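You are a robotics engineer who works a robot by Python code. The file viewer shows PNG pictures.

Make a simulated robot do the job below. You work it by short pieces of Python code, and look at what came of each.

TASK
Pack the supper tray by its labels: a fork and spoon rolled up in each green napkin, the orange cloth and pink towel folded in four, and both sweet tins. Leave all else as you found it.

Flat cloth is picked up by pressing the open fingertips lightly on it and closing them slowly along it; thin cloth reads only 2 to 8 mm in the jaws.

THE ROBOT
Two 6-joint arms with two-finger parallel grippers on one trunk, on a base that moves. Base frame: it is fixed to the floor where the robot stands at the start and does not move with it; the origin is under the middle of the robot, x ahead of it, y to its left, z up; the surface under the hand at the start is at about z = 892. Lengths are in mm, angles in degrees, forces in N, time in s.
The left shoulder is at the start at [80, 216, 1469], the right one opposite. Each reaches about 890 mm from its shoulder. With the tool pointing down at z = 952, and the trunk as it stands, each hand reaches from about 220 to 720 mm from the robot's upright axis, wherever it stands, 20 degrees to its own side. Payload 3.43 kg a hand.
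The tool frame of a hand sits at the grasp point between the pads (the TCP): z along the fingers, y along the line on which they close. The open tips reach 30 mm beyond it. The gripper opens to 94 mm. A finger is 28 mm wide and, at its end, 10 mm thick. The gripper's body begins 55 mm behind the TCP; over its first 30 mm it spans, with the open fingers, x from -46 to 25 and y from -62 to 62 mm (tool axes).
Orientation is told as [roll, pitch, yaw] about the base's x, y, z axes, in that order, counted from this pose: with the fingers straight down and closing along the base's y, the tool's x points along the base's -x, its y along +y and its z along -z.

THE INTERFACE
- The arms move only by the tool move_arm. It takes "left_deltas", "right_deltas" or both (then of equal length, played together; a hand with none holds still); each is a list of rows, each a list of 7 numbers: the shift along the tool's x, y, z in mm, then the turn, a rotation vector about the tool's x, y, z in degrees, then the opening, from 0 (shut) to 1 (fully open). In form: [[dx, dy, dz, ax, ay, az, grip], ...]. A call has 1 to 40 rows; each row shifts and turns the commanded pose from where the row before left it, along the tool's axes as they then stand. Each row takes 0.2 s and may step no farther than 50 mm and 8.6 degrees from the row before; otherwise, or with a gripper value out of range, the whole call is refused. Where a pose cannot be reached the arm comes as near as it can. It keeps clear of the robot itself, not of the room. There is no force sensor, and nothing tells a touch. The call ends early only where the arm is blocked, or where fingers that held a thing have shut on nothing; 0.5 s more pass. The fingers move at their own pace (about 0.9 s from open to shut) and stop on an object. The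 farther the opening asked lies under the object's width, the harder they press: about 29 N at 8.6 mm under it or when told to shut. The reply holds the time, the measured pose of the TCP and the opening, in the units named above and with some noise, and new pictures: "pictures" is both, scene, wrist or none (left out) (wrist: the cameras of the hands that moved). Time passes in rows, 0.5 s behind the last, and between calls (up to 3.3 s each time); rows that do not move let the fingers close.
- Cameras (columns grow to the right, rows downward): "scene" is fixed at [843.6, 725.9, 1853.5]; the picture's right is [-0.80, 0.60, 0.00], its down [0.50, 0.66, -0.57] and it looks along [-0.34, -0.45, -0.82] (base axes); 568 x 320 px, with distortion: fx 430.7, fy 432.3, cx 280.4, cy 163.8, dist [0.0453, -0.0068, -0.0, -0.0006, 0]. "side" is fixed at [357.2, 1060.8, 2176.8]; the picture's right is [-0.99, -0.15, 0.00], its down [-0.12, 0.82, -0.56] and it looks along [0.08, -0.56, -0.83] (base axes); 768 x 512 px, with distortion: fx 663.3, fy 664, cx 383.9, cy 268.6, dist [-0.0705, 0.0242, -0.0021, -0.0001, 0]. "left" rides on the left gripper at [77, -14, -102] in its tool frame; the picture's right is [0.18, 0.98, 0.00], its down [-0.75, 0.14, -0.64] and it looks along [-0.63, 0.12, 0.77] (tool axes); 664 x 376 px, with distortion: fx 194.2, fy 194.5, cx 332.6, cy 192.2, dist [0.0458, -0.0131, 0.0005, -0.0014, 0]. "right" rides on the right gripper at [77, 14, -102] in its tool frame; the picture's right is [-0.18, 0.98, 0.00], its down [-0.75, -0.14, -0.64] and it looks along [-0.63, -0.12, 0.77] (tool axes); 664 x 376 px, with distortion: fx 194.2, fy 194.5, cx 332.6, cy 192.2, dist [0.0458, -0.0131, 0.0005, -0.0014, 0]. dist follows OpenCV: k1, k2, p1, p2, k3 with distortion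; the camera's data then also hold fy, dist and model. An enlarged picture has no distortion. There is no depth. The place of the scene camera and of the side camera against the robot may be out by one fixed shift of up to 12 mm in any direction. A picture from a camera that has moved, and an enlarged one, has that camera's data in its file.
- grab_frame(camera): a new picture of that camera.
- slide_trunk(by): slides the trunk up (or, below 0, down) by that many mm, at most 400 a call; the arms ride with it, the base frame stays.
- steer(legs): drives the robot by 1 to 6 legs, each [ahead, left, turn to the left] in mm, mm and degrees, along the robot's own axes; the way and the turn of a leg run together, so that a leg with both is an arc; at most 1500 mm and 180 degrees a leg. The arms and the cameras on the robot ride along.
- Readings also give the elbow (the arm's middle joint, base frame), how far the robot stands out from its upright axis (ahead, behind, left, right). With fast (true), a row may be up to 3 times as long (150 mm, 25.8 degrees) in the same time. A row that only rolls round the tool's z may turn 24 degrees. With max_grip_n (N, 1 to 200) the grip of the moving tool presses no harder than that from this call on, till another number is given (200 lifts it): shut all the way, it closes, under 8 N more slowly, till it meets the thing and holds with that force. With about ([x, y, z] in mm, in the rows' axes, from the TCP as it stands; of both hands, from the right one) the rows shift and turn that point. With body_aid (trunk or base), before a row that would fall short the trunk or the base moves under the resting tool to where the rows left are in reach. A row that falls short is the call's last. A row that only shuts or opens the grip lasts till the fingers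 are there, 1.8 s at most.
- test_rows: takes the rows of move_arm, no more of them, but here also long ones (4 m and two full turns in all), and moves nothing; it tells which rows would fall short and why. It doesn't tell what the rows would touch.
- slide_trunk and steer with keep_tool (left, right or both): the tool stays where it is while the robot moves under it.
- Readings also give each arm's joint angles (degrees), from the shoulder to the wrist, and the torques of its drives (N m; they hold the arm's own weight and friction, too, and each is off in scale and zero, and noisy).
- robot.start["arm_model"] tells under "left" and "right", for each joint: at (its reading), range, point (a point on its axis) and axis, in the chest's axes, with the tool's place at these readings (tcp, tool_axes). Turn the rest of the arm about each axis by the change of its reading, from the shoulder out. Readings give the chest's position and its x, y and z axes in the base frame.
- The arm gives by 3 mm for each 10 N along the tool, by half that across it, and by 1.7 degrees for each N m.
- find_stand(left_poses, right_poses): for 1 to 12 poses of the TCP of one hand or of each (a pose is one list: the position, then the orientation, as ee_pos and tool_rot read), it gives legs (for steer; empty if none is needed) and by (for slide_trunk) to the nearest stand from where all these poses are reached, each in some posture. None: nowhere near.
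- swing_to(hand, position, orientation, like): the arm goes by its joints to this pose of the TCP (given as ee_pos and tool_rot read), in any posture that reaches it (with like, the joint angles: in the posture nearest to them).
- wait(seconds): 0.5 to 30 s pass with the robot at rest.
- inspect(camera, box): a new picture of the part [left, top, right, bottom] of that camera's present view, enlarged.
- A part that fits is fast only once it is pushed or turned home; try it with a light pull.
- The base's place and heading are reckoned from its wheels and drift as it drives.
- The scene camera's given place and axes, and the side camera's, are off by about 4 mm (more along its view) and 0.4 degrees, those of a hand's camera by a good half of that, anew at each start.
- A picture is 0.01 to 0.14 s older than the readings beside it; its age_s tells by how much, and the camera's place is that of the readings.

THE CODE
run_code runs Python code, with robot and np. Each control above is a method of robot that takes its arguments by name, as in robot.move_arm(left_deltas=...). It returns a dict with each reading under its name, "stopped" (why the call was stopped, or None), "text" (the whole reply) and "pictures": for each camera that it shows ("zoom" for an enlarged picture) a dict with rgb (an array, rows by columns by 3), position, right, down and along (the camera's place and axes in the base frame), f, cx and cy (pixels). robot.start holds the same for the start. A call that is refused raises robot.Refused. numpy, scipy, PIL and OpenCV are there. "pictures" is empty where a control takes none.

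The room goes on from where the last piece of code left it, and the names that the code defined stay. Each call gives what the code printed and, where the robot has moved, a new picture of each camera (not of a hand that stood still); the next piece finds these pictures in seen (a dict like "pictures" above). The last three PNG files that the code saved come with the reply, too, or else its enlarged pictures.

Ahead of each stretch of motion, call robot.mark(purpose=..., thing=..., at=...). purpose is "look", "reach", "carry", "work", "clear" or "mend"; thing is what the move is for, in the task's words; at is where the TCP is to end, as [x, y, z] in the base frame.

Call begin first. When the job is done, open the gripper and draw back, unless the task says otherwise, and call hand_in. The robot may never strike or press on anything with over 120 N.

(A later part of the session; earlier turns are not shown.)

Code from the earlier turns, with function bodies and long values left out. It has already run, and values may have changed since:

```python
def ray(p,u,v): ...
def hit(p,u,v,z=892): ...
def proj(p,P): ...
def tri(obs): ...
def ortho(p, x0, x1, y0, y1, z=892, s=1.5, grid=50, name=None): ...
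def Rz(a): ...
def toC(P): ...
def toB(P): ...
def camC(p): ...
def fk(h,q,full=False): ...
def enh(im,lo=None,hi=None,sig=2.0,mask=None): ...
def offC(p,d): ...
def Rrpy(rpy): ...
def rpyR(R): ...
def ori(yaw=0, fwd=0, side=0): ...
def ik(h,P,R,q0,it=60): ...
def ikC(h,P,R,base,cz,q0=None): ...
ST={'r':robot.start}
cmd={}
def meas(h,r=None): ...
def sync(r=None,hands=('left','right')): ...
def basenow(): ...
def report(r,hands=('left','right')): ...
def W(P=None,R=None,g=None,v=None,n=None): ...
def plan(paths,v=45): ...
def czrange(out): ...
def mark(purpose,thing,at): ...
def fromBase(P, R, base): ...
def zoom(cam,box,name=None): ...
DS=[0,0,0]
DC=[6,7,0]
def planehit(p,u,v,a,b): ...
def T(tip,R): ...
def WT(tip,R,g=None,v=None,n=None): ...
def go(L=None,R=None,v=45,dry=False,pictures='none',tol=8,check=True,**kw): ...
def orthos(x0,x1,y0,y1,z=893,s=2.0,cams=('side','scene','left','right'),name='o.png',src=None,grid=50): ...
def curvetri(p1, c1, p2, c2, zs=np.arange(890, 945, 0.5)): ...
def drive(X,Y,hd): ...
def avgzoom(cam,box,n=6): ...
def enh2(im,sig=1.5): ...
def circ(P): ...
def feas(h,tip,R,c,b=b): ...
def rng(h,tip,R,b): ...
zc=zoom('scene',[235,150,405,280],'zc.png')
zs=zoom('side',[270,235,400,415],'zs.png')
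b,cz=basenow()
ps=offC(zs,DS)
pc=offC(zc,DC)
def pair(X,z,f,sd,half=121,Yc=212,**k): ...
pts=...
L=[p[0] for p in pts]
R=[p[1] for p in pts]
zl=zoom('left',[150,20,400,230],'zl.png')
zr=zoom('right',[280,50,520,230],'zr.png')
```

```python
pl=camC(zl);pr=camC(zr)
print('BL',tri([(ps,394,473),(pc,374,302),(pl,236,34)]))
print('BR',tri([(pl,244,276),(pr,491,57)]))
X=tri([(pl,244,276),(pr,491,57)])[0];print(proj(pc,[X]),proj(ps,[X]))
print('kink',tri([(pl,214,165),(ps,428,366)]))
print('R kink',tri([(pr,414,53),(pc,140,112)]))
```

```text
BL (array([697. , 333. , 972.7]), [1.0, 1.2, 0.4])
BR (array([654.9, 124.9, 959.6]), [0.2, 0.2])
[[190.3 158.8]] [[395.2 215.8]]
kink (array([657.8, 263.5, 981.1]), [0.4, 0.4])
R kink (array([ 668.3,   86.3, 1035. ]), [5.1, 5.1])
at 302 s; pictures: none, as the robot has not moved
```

```python
def pair(X,z,f,sd,half=119,Yc=210,**k):
    return WT((X,Yc+half,z),ori(-90,f,-sd),**k),WT((X,Yc-half,z),ori(90,f,sd),**k)
pts=[pair(590,1135,48,15,v=32),pair(520,1105,46,22,v=22),pair(505,1075,42,18,v=18),pair(540,1020,42,10,v=30),pair(610,960,40,4,v=32),pair(690,918,35,0,v=32),pair(748,905,30,0,v=22)]
L=[p[0] for p in pts];R=[p[1] for p in pts]
go(L,R,dry=True)
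```

```text
rows 21 cz now 1505.1 {'left': [(0, 1429, 1509), (3, 1509, 1509), (6, None), (9, 1509, 1509), (12, 1429, 1509), (15, 1309, 1509), (18, 1209, 1509), (21, 1209, 1509)], 'right': [(0, 1349, 1509), (3, 1469, 1509), (6, 1489, 1509), (9, 1489, 1509), (12, 1409, 1509), (15, 1269, 1509), (18, 1189, 1509), (21, 1189, 1509)]}
left hand would fall short: row 4, 5 (row 4: joint 3 at its end (1 is at the shoulder); short by 12.0 mm and 1.0 degrees; another posture of the arm reaches the last pose; with body_aid the robot looks for a place from which the rows are in reach)
at 302 s; pictures: scene, side
```

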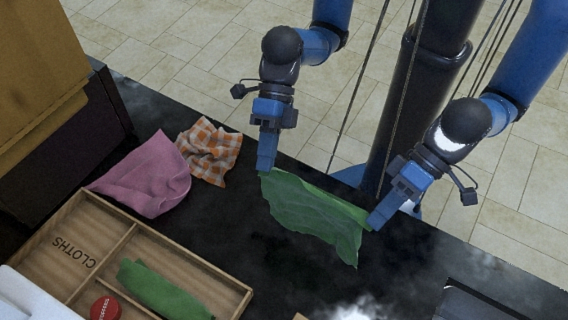

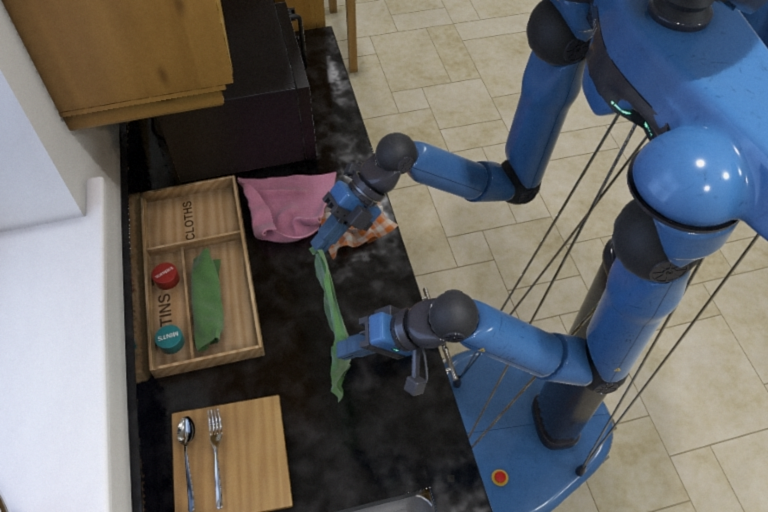

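```python
import itertools
def tst(L,R):
    paths={}
    if L: paths['left']=L
    if R: paths['right']=R
    rows,out=plan(paths,45)
    return robot.test_rows(**{h+'_deltas':rows[h][:40] for h in rows})['text']
for Yc,f,X0 in itertools.product((210,195),(42,50,56),(505,520)):
    pts=[pair(590,1130,max(f,48),4,Yc=Yc,v=32),pair(X0+12,1100,f,0,Yc=Yc,v=22),pair(X0,1072,f-3,0,Yc=Yc,v=18),pair(545,1018,f-5,0,Yc=Yc,v=30),pair(612,960,38,0,Yc=Yc,v=32),pair(690,918,35,0,Yc=Yc,v=32),pair(748,905,30,0,Yc=Yc,v=22)]
    print(Yc,f,X0,tst([p[0] for p in pts],[p[1] for p in pts])[:150])
```

```text
210 42 505 every row is in reach
210 42 520 every row is in reach
210 50 505 every row is in reach
210 50 520 every row is in reach
210 56 505 every row is in reach
210 56 520 every row is in reach
195 42 505 every row is in reach
195 42 520 every row is in reach
195 50 505 every row is in reach
195 50 520 every row is in reach
195 56 505 left hand would fall short: row 9 (row 9: the arm would meet the robot's body; short by 10.0 mm and 1.0 degrees; another posture of the arm reaches th
195 56 520 every row is in reach
at 302 s; pictures: scene, side
```

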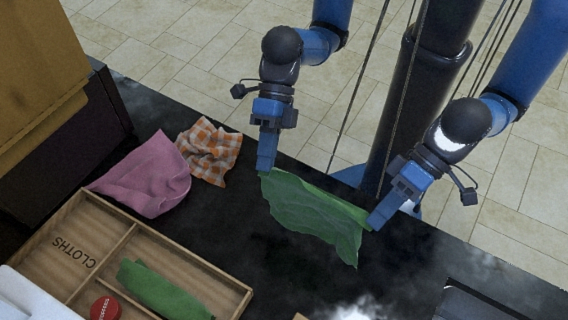

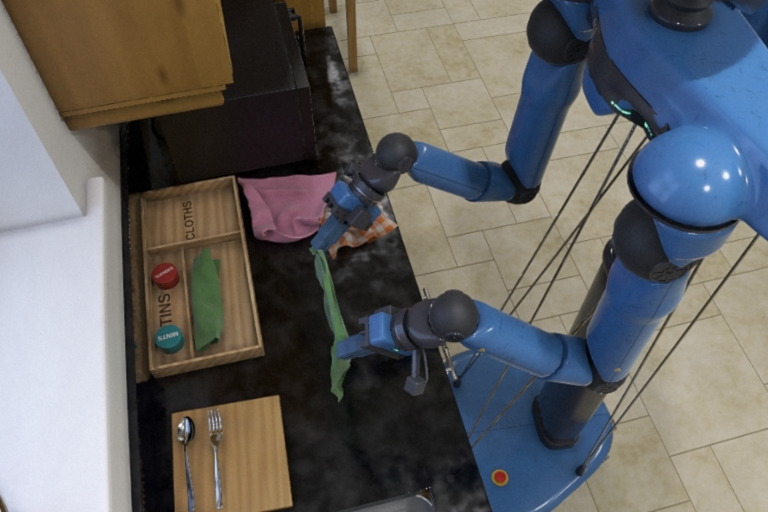

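```python
Yc=205
pts=[pair(590,1132,50,4,Yc=Yc,v=32),pair(502,1106,50,0,Yc=Yc,v=24),pair(520,1072,46,0,Yc=Yc,v=20),pair(565,1015,42,0,Yc=Yc,v=30),pair(630,957,38,0,Yc=Yc,v=32),pair(700,918,34,0,Yc=Yc,v=32),pair(748,905,30,0,Yc=Yc,v=22)]
go([p[0] for p in pts],[p[1] for p in pts])
orthos(460,830,30,380,894,2.6,cams=('side','scene'))
```

```text
t 306.9 stopped: None | base [169.4 229.3  -6. ] cz 1505.1
  left [735.2 322.3 931.2] err [ 2.2 -1.7  0.2] rot err [-0.3 -0.6 -0.3] gap 2.2 q [-11.9, 3.5, 0.0, 86.4, -9.9, -60.7, -69.6] tq [2.91, 8.56, -0.89, 6.31, -1.1, -0.04, -0.16]
  right [734.2  87.2 930.8] err [ 1.2  1.2 -0.2] rot err [ 0.3 -0.6  0.3] gap 1.9 q [-16.6, 9.0, 0.0, 79.5, -5.8, -58.4, -77.9] tq [3.33, 12.21, -0.06, 7.01, -1.24, 0.34, 0.01]
at 307 s; pictures: scene, right, left, side, o.png
```

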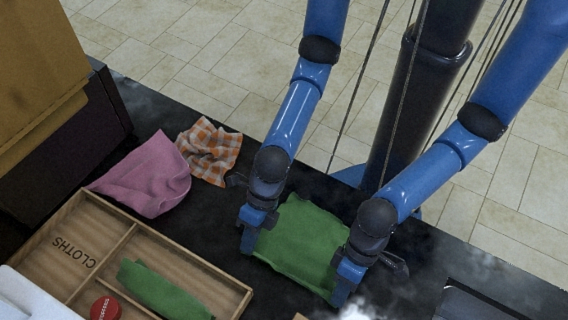

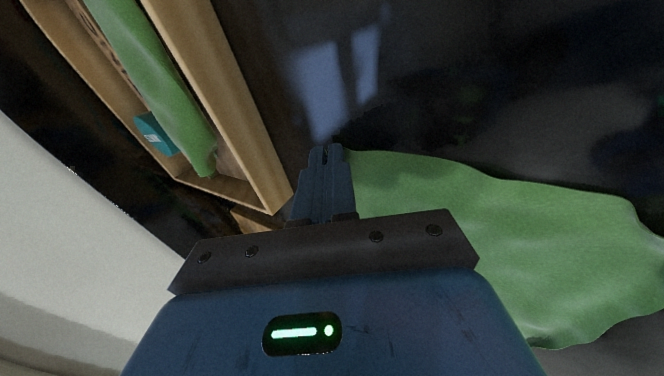

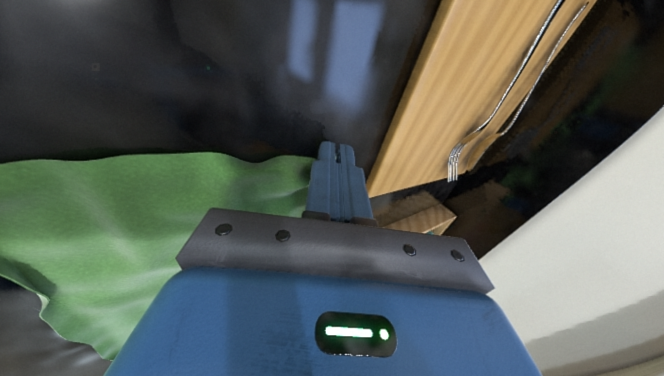

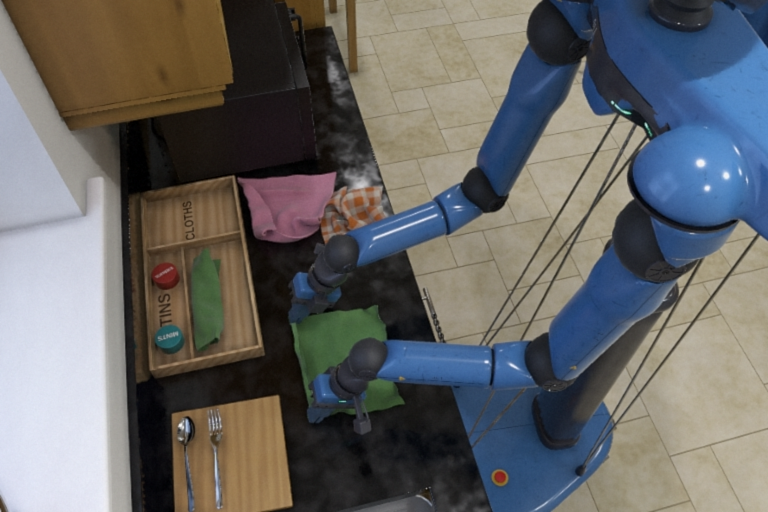

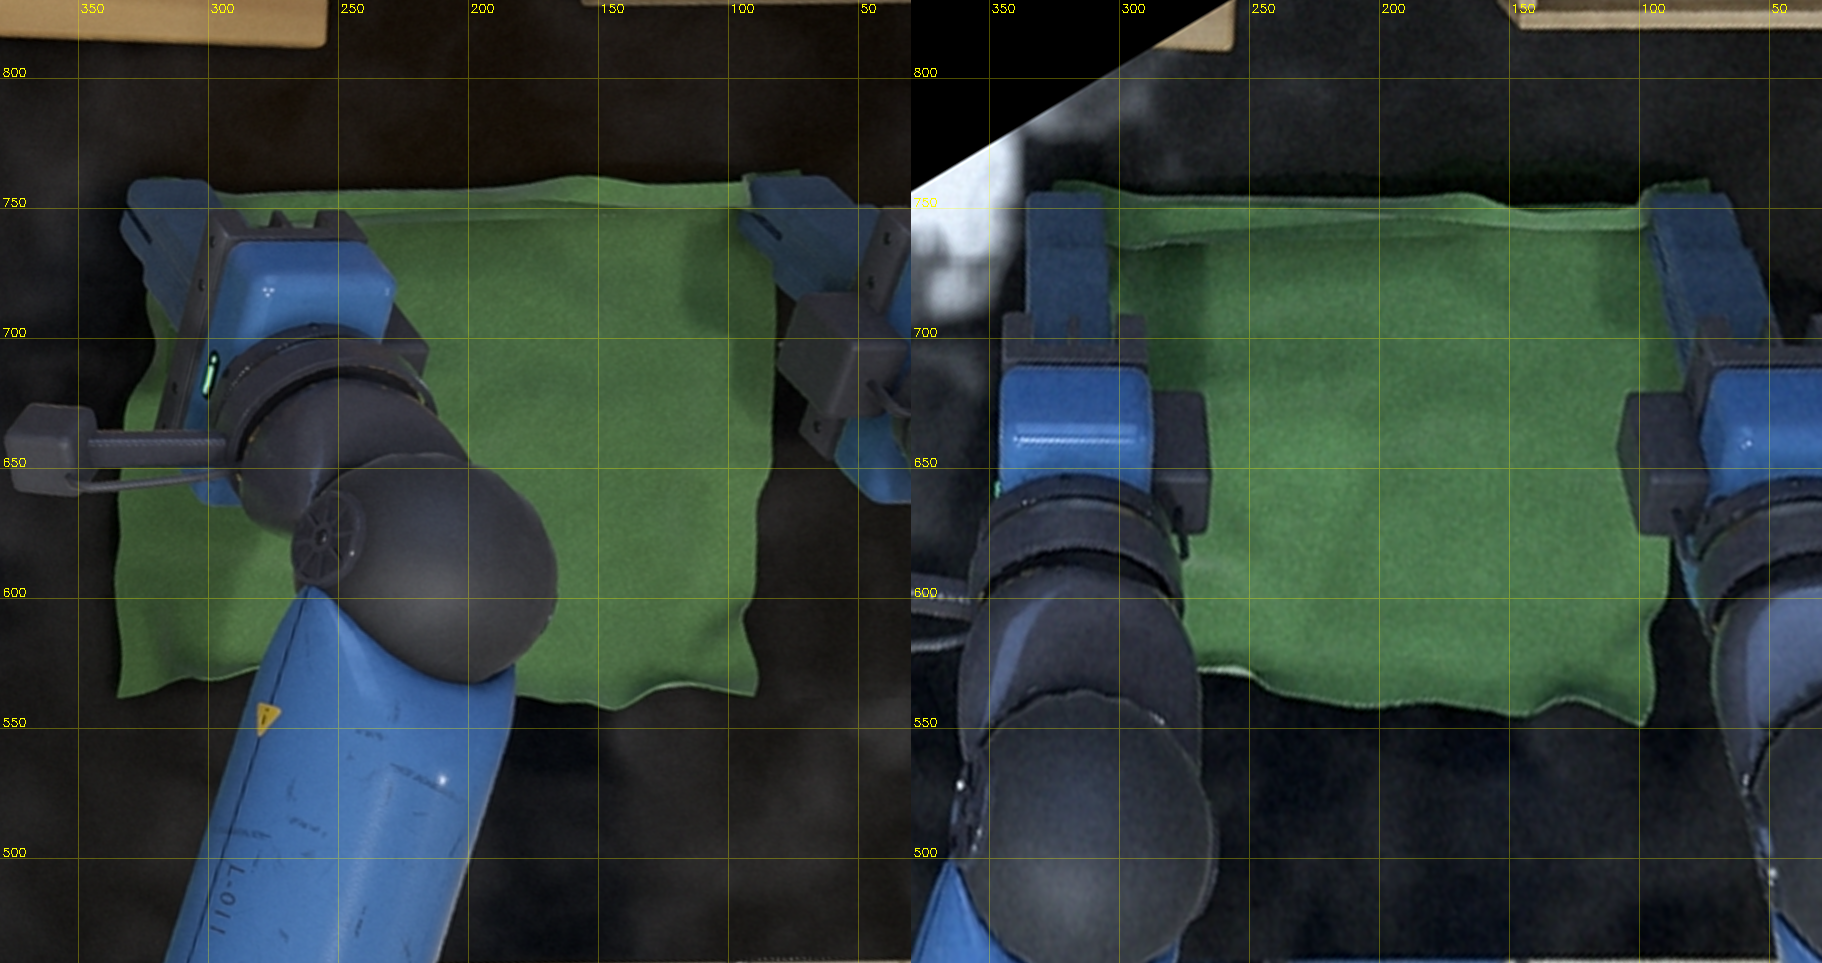

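```python
mark('clear','second green napkin',(760,320,990))
pts=[pair(750,903,24,0,half=116,Yc=205,n=1),pair(757,906,22,0,half=116,Yc=205,g=14,n=2),pair(764,911,22,0,half=117,Yc=205,g=30,n=2),pair(762,935,22,0,half=122,Yc=205,g=30,v=18)]
L=[p[0] for p in pts]+[WT((800,340,985),ori(-90,20),24)];R=[p[1] for p in pts]+[WT((740,40,985),ori(90,20),30)]
go(L,R)
orthos(460,830,30,380,894,2.6,cams=('side','scene'))
```

```text
t 310.0 stopped: None | base [169.4 229.2  -6. ] cz 1505.1
  left [ 790.9  339.9 1013.9] err [ 1.2 -0.1  0.7] rot err [ 0.  -0.4 -0. ] gap 24.3 q [-6.5, 17.0, 0.0, 86.3, -4.3, -83.3, -77.7] tq [-0.05, 12.64, -1.13, 6.5, 0.0, 0.36, -0.08]
  right [ 732.1   40.  1013.5] err [ 2.3 -0.   0.3] rot err [-0.1 -0.3  0.1] gap 29.9 q [-9.9, 13.3, 0.0, 91.5, -1.4, -84.5, -86.4] tq [0.16, 13.72, -0.17, 7.25, -0.12, 0.35, 0.01]
at 310 s; pictures: scene, right, left, side, o.png
```

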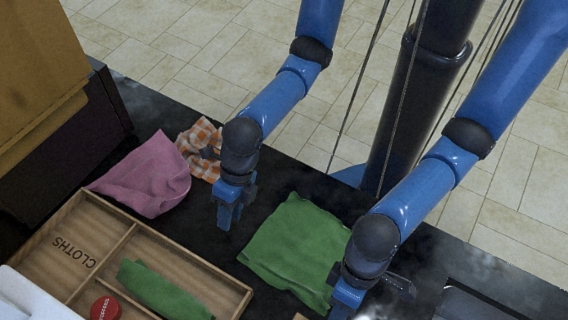

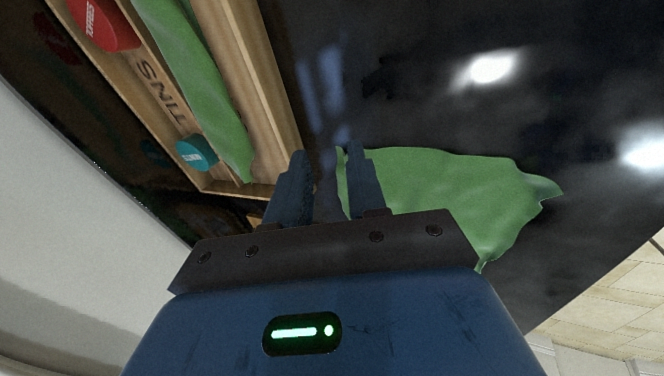

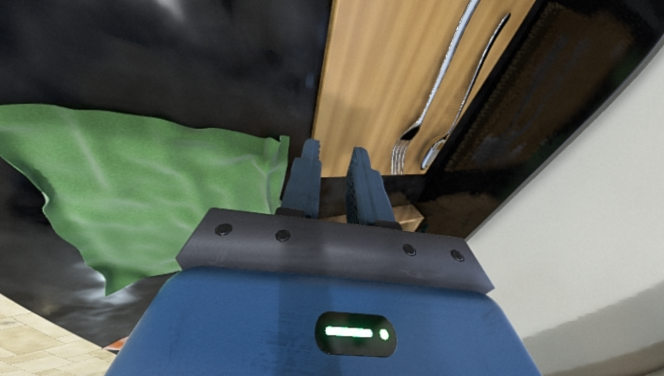

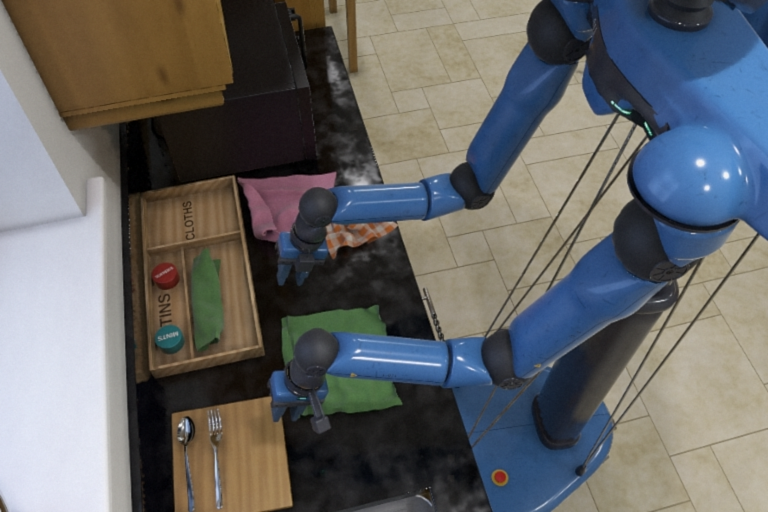

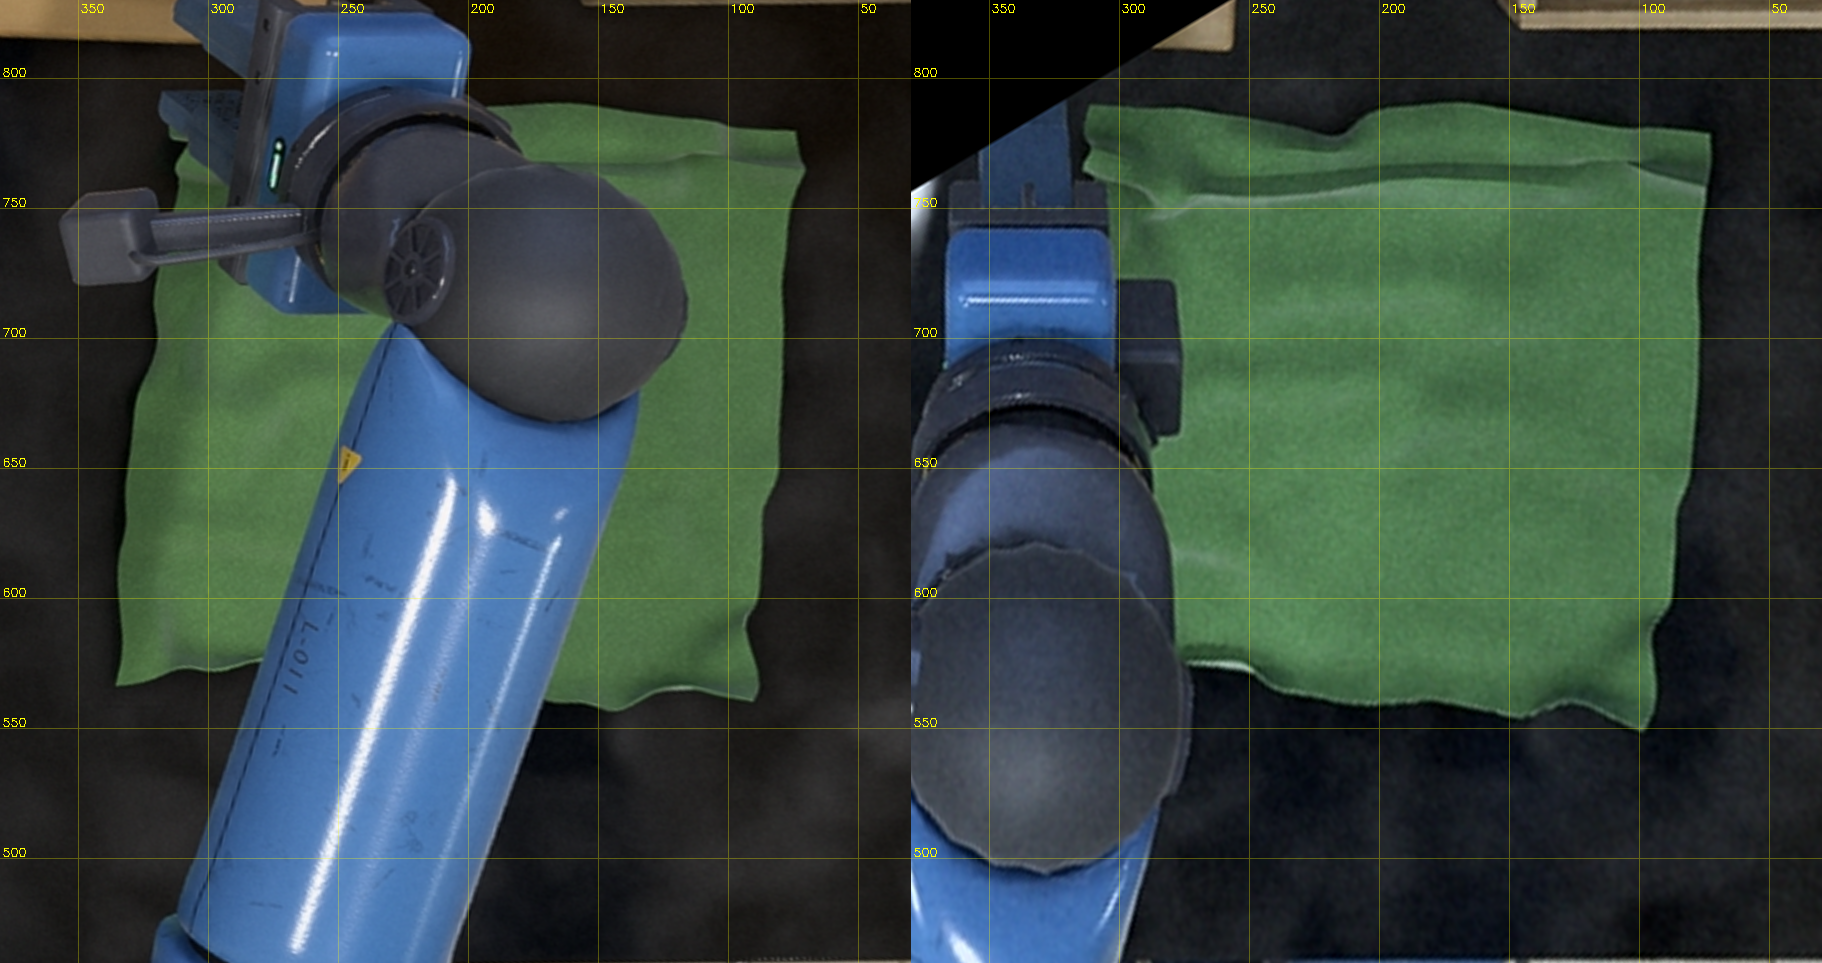

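```python
orthos(900,1050,240,480,905,4,cams=('side','left'),grid=20)
b,cz=basenow()
for n,h,tip,R in (('park','right',(740,40,985),ori(90,20)),('now','left',(800,340,985),ori(-90,20)),('hov','left',(950,352,950),ori(-90,20)),('fork','left',(953,352,905),ori(-90,20)),('fork+90','left',(953,352,905),ori(90,20)),('spoon','left',(1007,338,907),ori(-90,20)),('spoon+90','left',(1007,338,907),ori(90,20)),
   ('placeS','left',(720,190,899),ori(-90,20)),('placeSh','left',(720,190,950),ori(-90,20)),('placeF','left',(697,200,899),ori(90,20)),('placeFh','left',(697,200,950),ori(90,20)),('placeF','left',(697,200,899),ori(-90,15)),('placeF','left',(697,200,899),ori(-90,10))):
    q,e,pts=ikC(h,T(tip,R),R,b,1290)
    print(n,rng(h,tip,R,b),'at1290',round(e,1),q.round(0),'elbow',pts[3].round(0))
```

```text
park (1330, 1510) at1290 25.2 [ -10.   28.    0.  112.   -2. -115.  -87.] elbow [428.  22. 987.]
now (1310, 1510) at1290 13.9 [  -6.   31.    0.  107.   -5. -115.  -81.] elbow [483. 390. 997.]
hov (1160, 1490) at1290 0.1 [ -2.  49.   0.  64.  -3. -93. -83.] elbow [ 566.  394. 1080.]
fork (1160, 1440) at1290 0.0 [ -2.  47.   0.  59.  -3. -86. -82.] elbow [ 560.  395. 1072.]
fork+90 (1160, 1440) at1290 0.0 [ -2.  47.   0.  59.  -3. -86.  98.] elbow [ 560.  395. 1072.]
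spoon (1160, 1290) at1290 0.2 [ -2.  66.   0.  21.  -3. -68. -81.] elbow [ 614.  384. 1179.]
spoon+90 (1160, 1290) at1290 0.2 [ -2.  66.   0.  21.  -3. -68.  99.] elbow [ 614.  384. 1178.]
placeS (1250, 1510) at1290 0.0 [ -28.   21.    0.  105.  -12. -109.  -62.] elbow [407. 345. 965.]
placeSh (1300, 1510) at1290 6.9 [ -28.   25.    0.  109.  -12. -115.  -63.] elbow [427. 331. 978.]
placeF (1270, 1510) at1290 0.0 [ -28.   17.    0.  110.  -12. -110.  118.] elbow [390. 354. 955.]
placeFh (1320, 1510) at1290 18.5 [ -28.   22.    0.  114.  -13. -115.  116.] elbow [412. 339. 968.]
placeF (1290, 1510) at1290 0.0 [ -27.   20.    0.  107.   -9. -114.  -62.] elbow [405. 349. 963.]
placeF (1310, 1510) at1290 15.3 [ -25.   23.    0.  104.   -6. -115.  -62.] elbow [420. 344. 970.]
at 310 s; pictures: o.png
```

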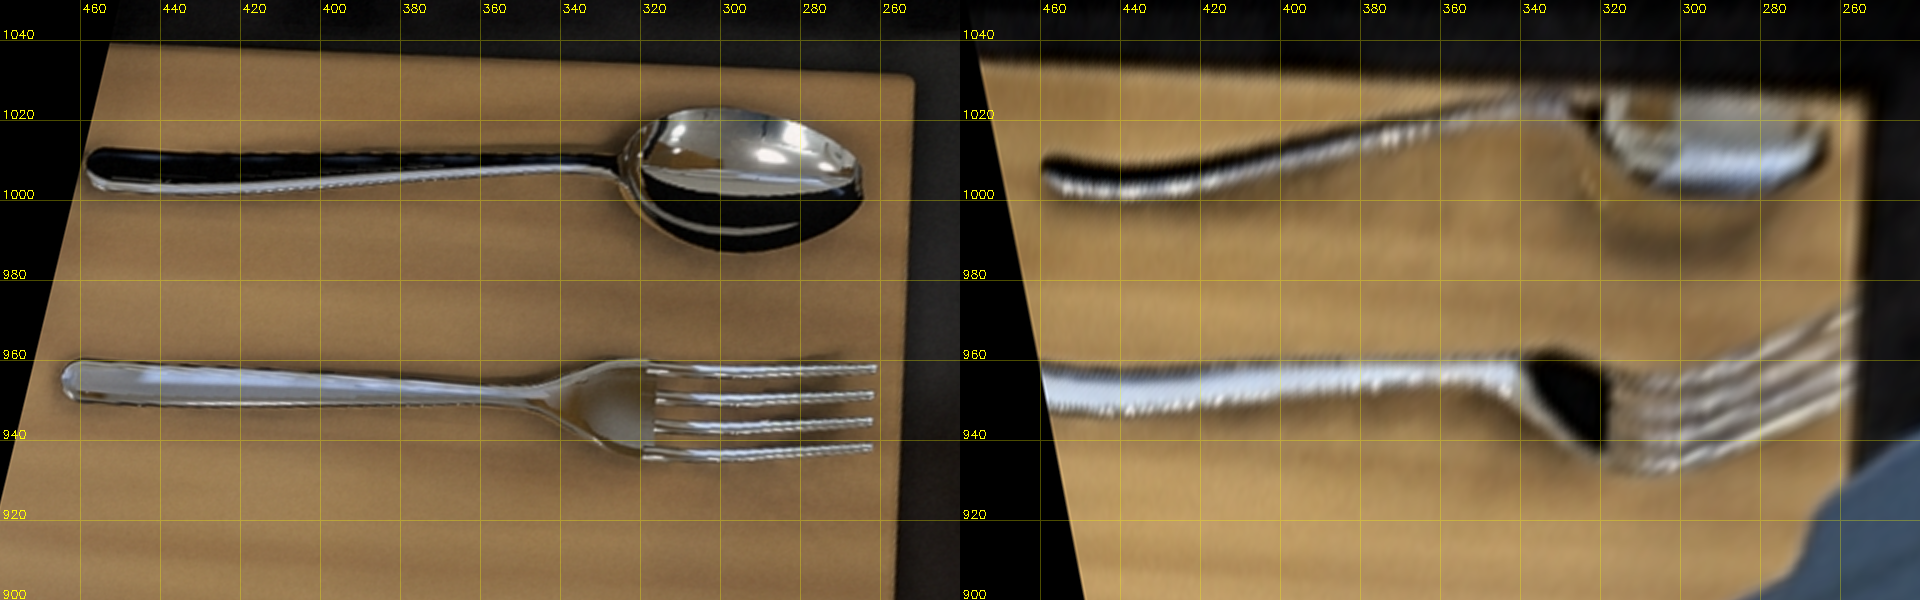

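```python
RS=ori(-91,23)
mark('reach','second spoon',T((1006,340,910),RS))
print(rng('left',(1006,340,910),RS,b),rng('left',(720,178,903),RS,b),rng('left',(760,220,950),RS,b),rng('right',(790,0,985),ori(90,28),b))
go([WT((900,342,980),RS,18)],[WT((790,0,985),ori(90,28),30)])
r=robot.slide_trunk(by=1310-basenow()[1],keep_tool='both');report(r);sync(r);cmd['left'][2]=18/94;cmd['right'][2]=30/94
go([WT((985,340,960),RS,18),WT((998,340,932),RS,18,v=25)])
orthos(960,1050,290,400,917,8,cams=('side','left'),grid=10)
```

```text
(1160, 1330) (1240, 1510) (1270, 1510) (1240, 1510)
t 311.9 stopped: None | base [169.4 229.3  -6. ] cz 1505.1
  left [ 890.8  341.7 1008.3] err [ 2.5 -0.3  0.7] rot err [ 0.1 -0.3  0. ] gap 18.4 q [-4.3, 33.0, 0.0, 59.3, -4.4, -69.4, -80.0] tq [0.09, 17.07, -1.02, 6.49, -0.02, 0.31, -0.08]
  right [ 778.3   -0.2 1012.6] err [ 2.4 -0.2  1.1] rot err [ 0.1 -0.4  0.1] gap 29.9 q [-4.6, 16.1, 0.0, 85.2, 0.9, -72.9, -91.6] tq [0.44, 14.62, -0.08, 7.19, 0.02, 0.4, -0.01]
t 315.4 stopped: None | base [169.4 229.3  -6. ] cz 1310.8
  left [ 890.6  341.9 1009.4] err [ 2.3 -0.1  1.8] rot err [ 0.1 -0.3  0. ] gap 18.4 q [-4.3, 39.8, 0.0, 83.2, -4.2, -100.0, -82.3] tq [-0.2, 18.05, -0.82, 5.78, 0.01, 0.49, -0.07]
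  right [ 778.2   -0.5 1012.7] err [ 2.2 -0.5  1.2] rot err [ 0.1 -0.4  0.1] gap 29.9 q [-4.5, 26.8, 0.0, 106.1, 0.9, -104.5, -91.2] tq [-0.03, 16.35, -0.13, 6.21, -0.09, 0.61, 0.02]
t 316.9 stopped: None | base [169.4 229.3  -6. ] cz 1310.8
  left [985.4 340.  958.5] err [-0.9  0.  -1.1] rot err [ 0.1 -0.3  0. ] gap 18.4 q [-2.9, 56.1, 0.0, 42.0, -3.7, -75.1, -81.8] tq [-0.09, 21.23, -1.15, 6.92, 0.04, 0.33, -0.05]
at 317 s; pictures: scene, right, left, side, o.png
```

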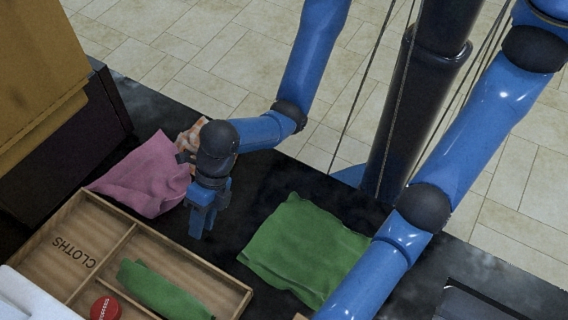

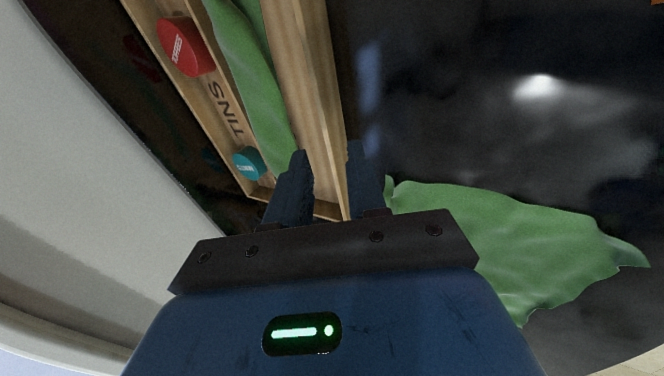

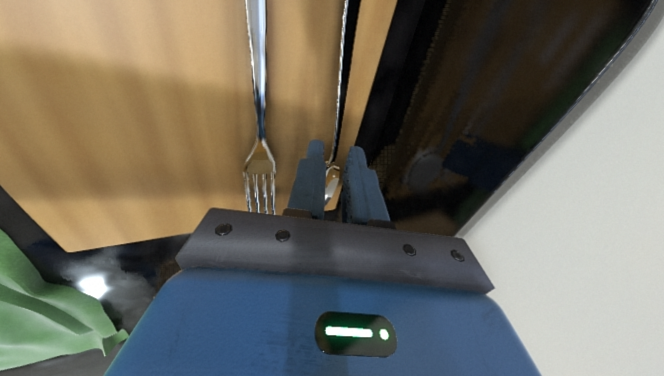

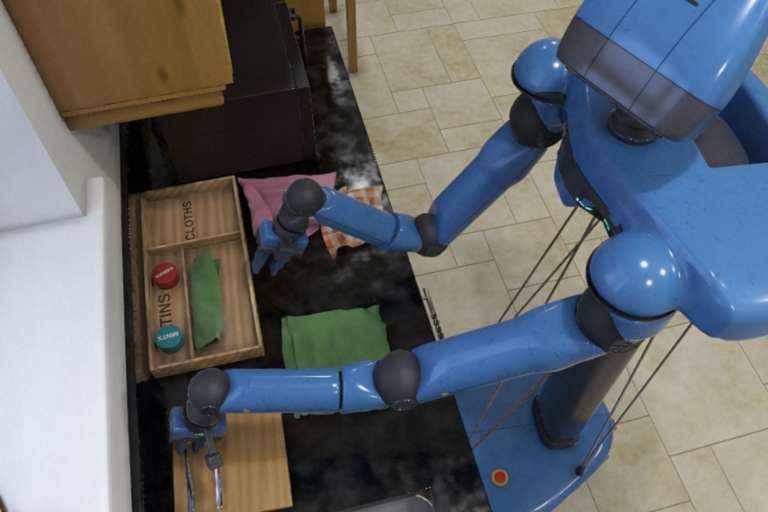

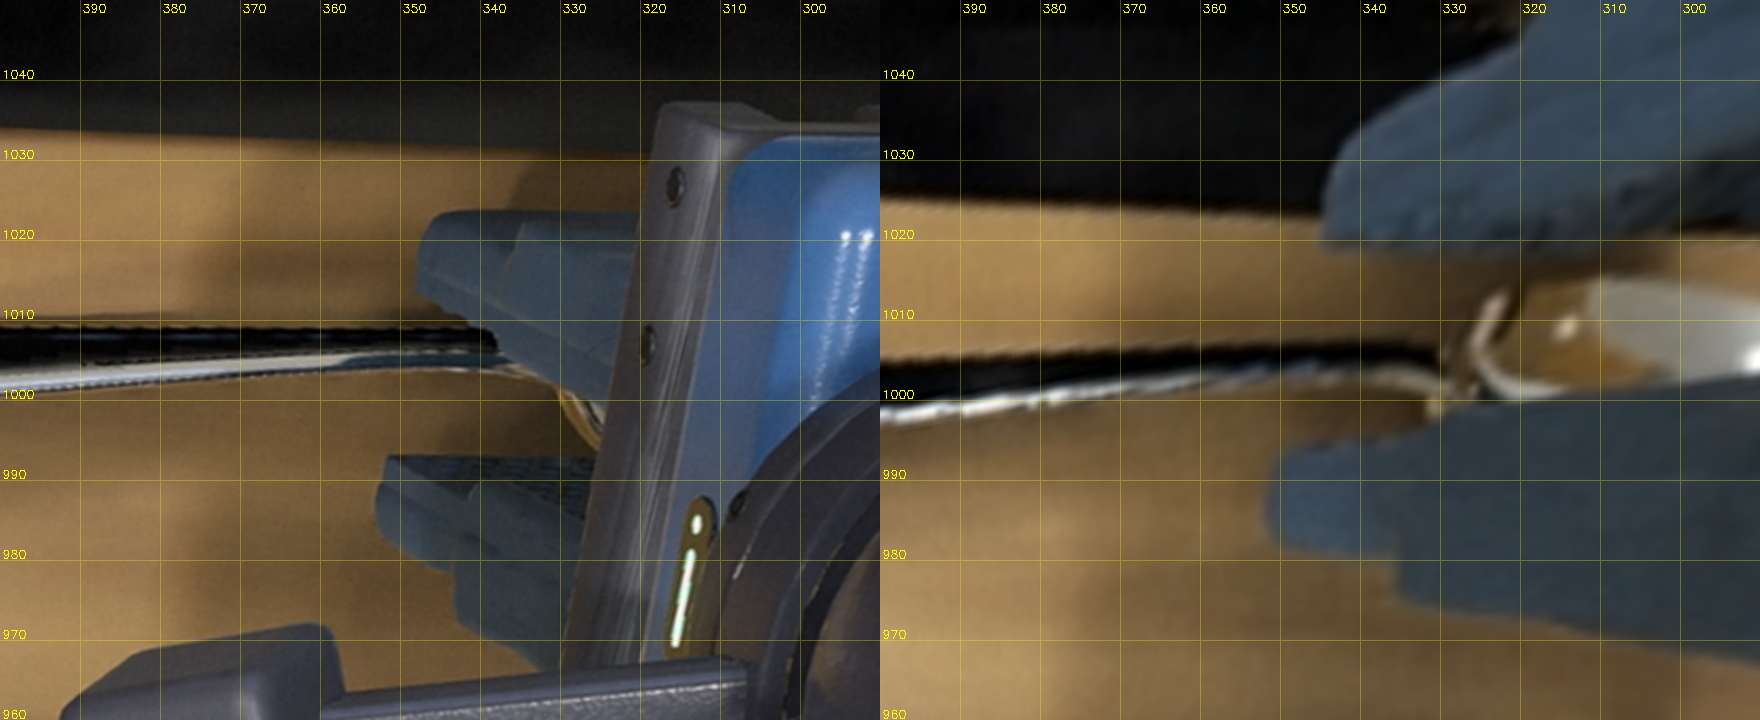

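```python
go([WT((1003,347,920),RS,18,v=12),WT((1007,348,910),RS,18,v=8)])
go([W(g=0,n=1)],max_grip_n=20)
print(ST['r']['left_finger_gap'])
if ST['r']['left_finger_gap']>2.5:
    mark('carry','second spoon',T((720,186,903),RS))
    go([WT((995,346,935),RS,v=18),WT((930,325,958),RS,v=35)])
zoom('left',[230,0,450,230],'zl.png')
```

```text
t 318.1 stopped: None | base [169.3 229.3  -6. ] cz 1310.9
  left [993.6 347.7 939.5] err [-1.7 -0.3  1.9] rot err [ 0.  -0.3 -0.1] gap 18.4 q [-2.1, 59.4, 0.0, 31.7, -3.4, -68.1, -82.3] tq [0.67, 20.67, -1.01, 5.8, -0.04, 0.44, -0.06]
t 319.4 stopped: None | base [169.4 229.3  -6. ] cz 1310.8
  left [995.1 348.1 937.8] err [-0.1  0.1  0.2] rot err [-0.1 -0.5  0. ] gap 5.0 q [-2.0, 59.4, 0.0, 31.4, -3.3, -67.6, -82.3] tq [0.1, 20.14, -1.04, 5.4, 0.14, 0.1, -0.09]
5.0
t 320.9 stopped: None | base [169.3 229.3  -6. ] cz 1310.8
  left [917.3 325.5 985.4] err [-1.   0.5 -0.2] rot err [ 0.   0.1 -0.1] gap 2.6 q [-5.4, 43.2, 0.0, 72.1, -4.4, -92.8, -80.7] tq [0.27, 19.25, -1.33, 5.97, 0.04, 0.34, -0.05]
at 321 s; pictures: scene, left, side, zl.png
```

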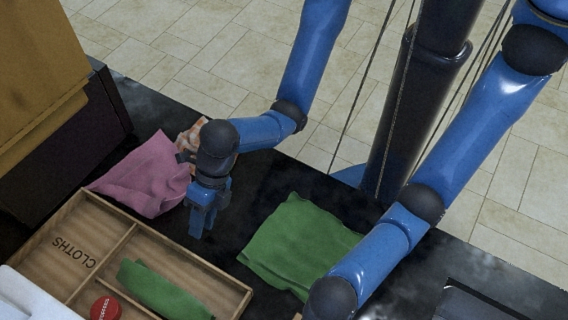

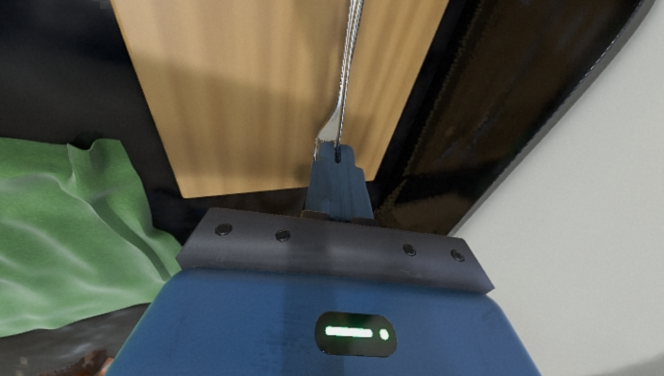

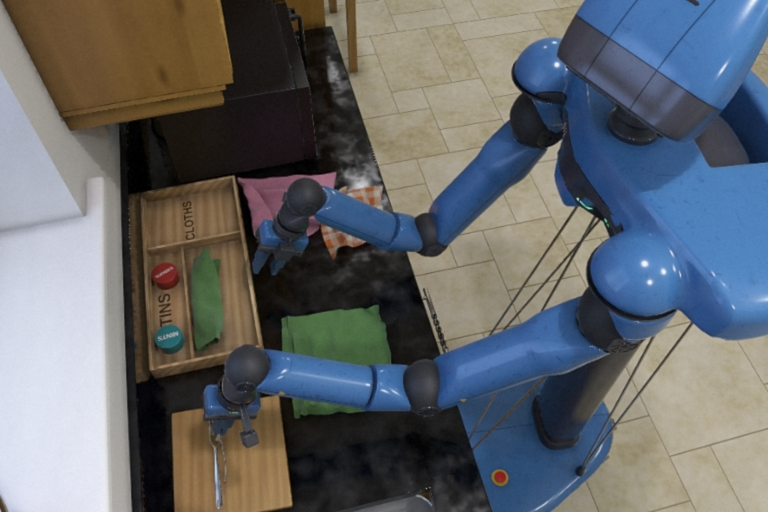

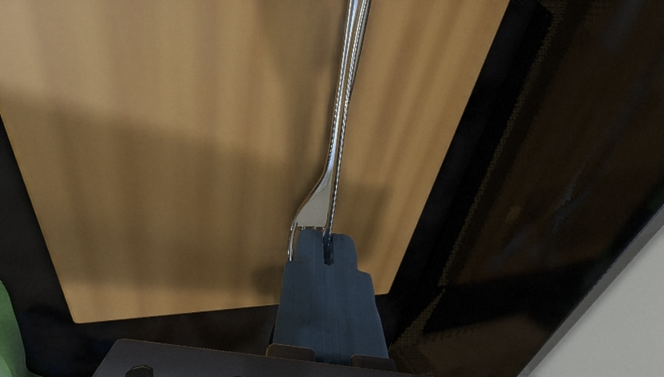

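```python
zs=zoom('side',[170,370,290,490],'zs.png');zr=zoom('right',[200,100,480,260],'zr.png')
orthos(880,1000,210,470,962,4,cams=('side','left'),grid=20)
```

```text
at 321 s; pictures: zs.png, zr.png
```

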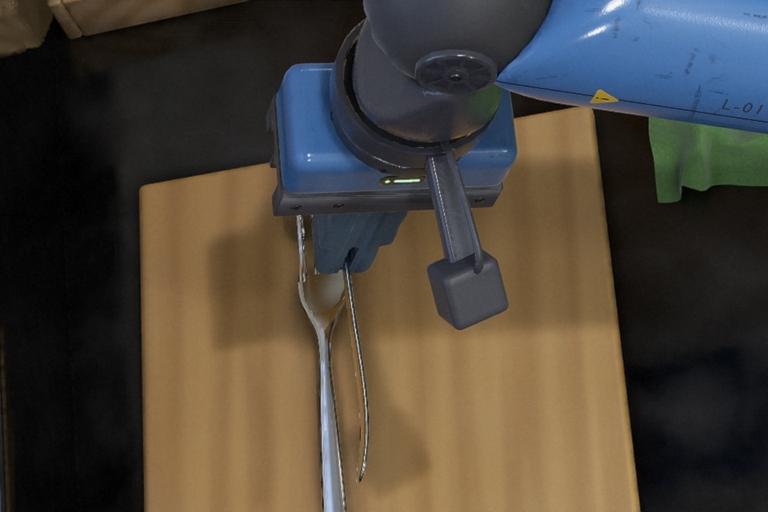

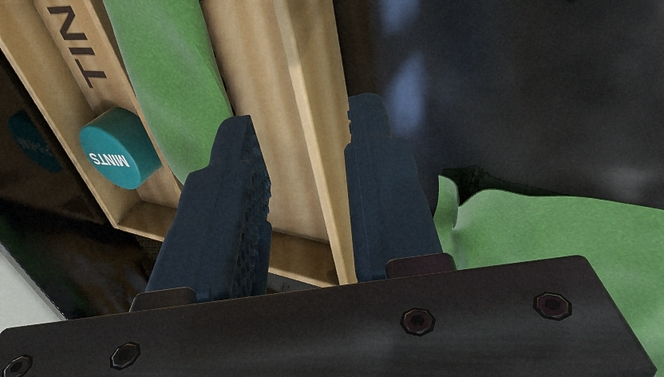

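```python
RS2=ori(-90,46)
for tip in ((800,240,950),(731,186,925),(731,186,907)):
    q,e,pts=ikC('left',T(tip,RS2),RS2,b,1310);print(e,q.round(0),'elbow',pts[3].round(0),'wrist',pts[5].round(0))
L=[WT((800,240,955),ori(-90,38)),WT((735,188,932),RS2,v=30),WT((731,186,916),RS2,v=12)]
print(tst(L,None))
go(L)
orthos(640,820,50,340,915,4,cams=('side','scene'),grid=20)
zoom('left',[200,0,480,230],'zl.png');zoom('right',[300,130,664,340],'zr.png')
```

```text
0.005289934863193115 [-22.  14.   0. 110. -20. -82. -66.] elbow [381. 376. 968.] wrist [ 631.  240. 1113.]
0.02594741724859564 [-35.   9.   0. 112. -28. -83. -56.] elbow [340. 376. 958.] wrist [ 562.  186. 1088.]
0.014329243602416948 [-35.   8.   0. 110. -28. -81. -54.] elbow [335. 380. 956.] wrist [ 562.  186. 1070.]
every row is in reach
t 323.8 stopped: None | base [169.4 229.3  -6. ] cz 1310.8
  left [708.8 186.8 936.7] err [-0.6  0.8 -0.1] rot err [-0.   0.1  0.1] gap 2.6 q [-35.1, 8.4, 0.0, 110.7, -28.5, -82.3, -54.5] tq [0.31, 10.35, -0.82, 6.82, -0.33, 0.69, -0.11]
at 324 s; pictures: scene, left, side, zl.png, zr.png
```

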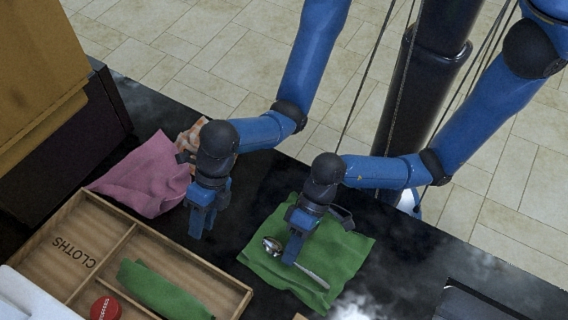

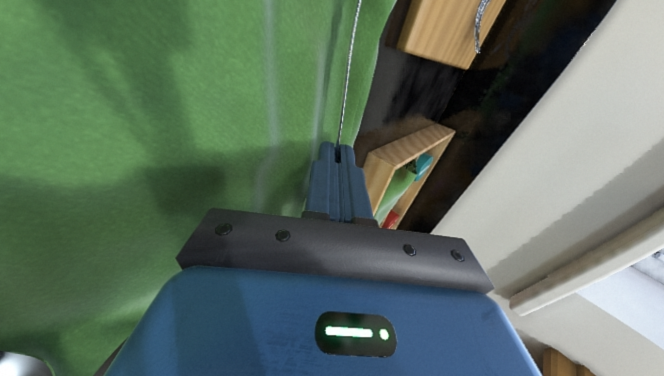

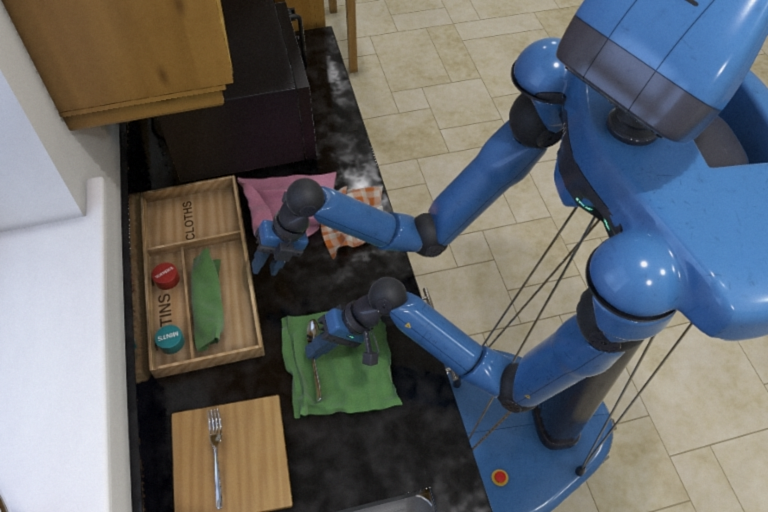

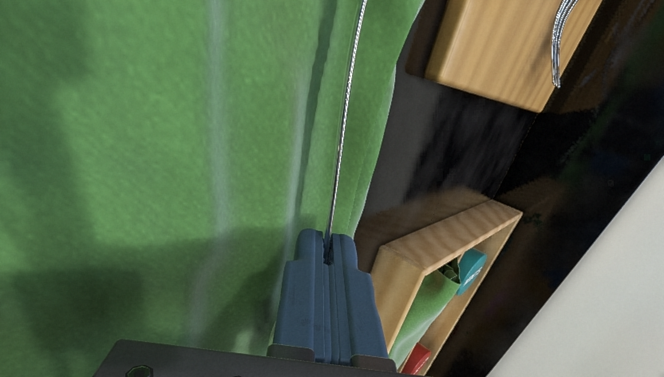

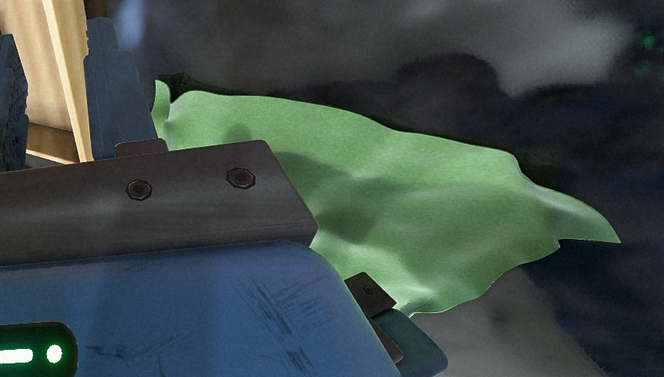

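View /workdir/runs/start0/o.png

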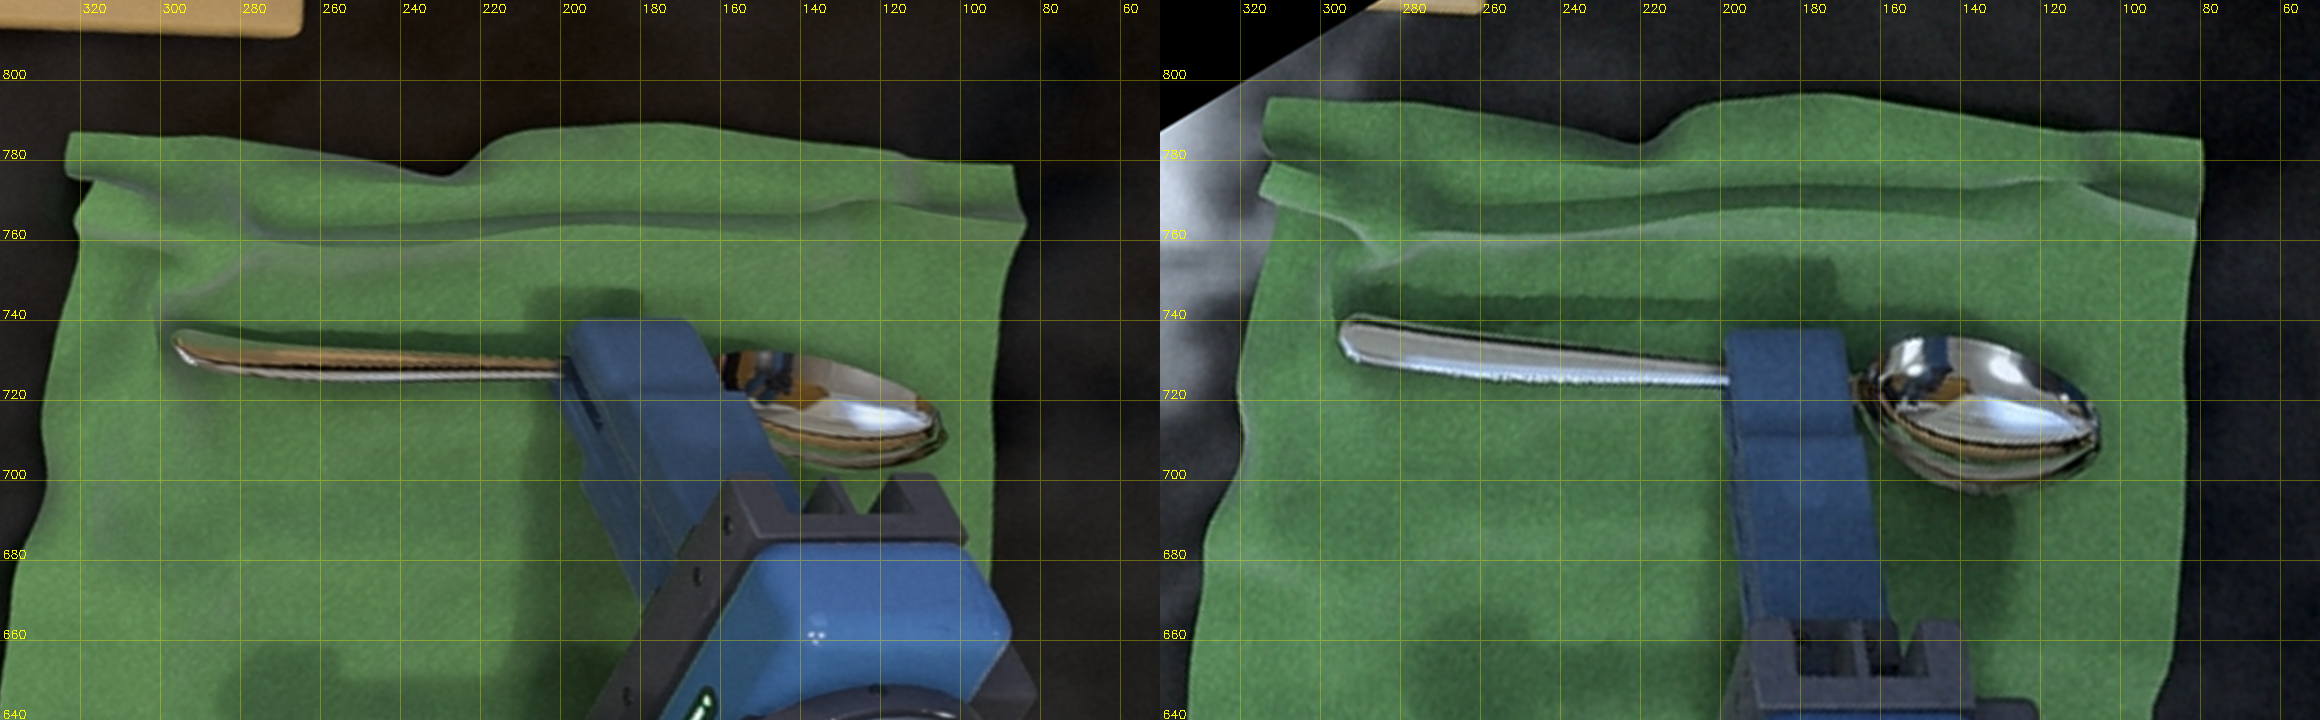

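```python
RS3=Rz(4)@RS2
go([WT((729,186,908),RS3,v=8)])
mark('clear','second spoon',T((715,190,945),RS3))
go([WT((729,186,909),RS3,10,n=3),WT((727,186,914),RS3,14,n=2),WT((716,188,935),ori(-88,42),16,v=15),WT((770,235,975),ori(-70,34),18)])
orthos(640,820,50,340,902,4,cams=('side','scene'),grid=20)
```

```text
t 324.4 stopped: None | base [169.4 229.3  -6. ] cz 1310.8
  left [707. 185. 929.] err [-0.5  0.5  0.2] rot err [-0.   0.2 -0.2] gap 2.6 q [-36.5, 8.9, 0.0, 108.6, -31.5, -83.2, -49.7] tq [0.16, 11.29, -1.11, 6.62, -0.47, 0.57, -0.14]
t 327.7 stopped: None | base [169.4 229.3  -6. ] cz 1310.8
  left [752.6 235.9 998.6] err [-0.7  0.9 -1.3] rot err [-0.3  0.1 -0. ] gap 17.1 q [-23.0, 20.0, 0.0, 112.2, -15.8, -101.2, -48.4] tq [-0.07, 12.49, -0.9, 5.45, -0.14, 0.65, -0.01]
at 328 s; pictures: scene, left, side
```

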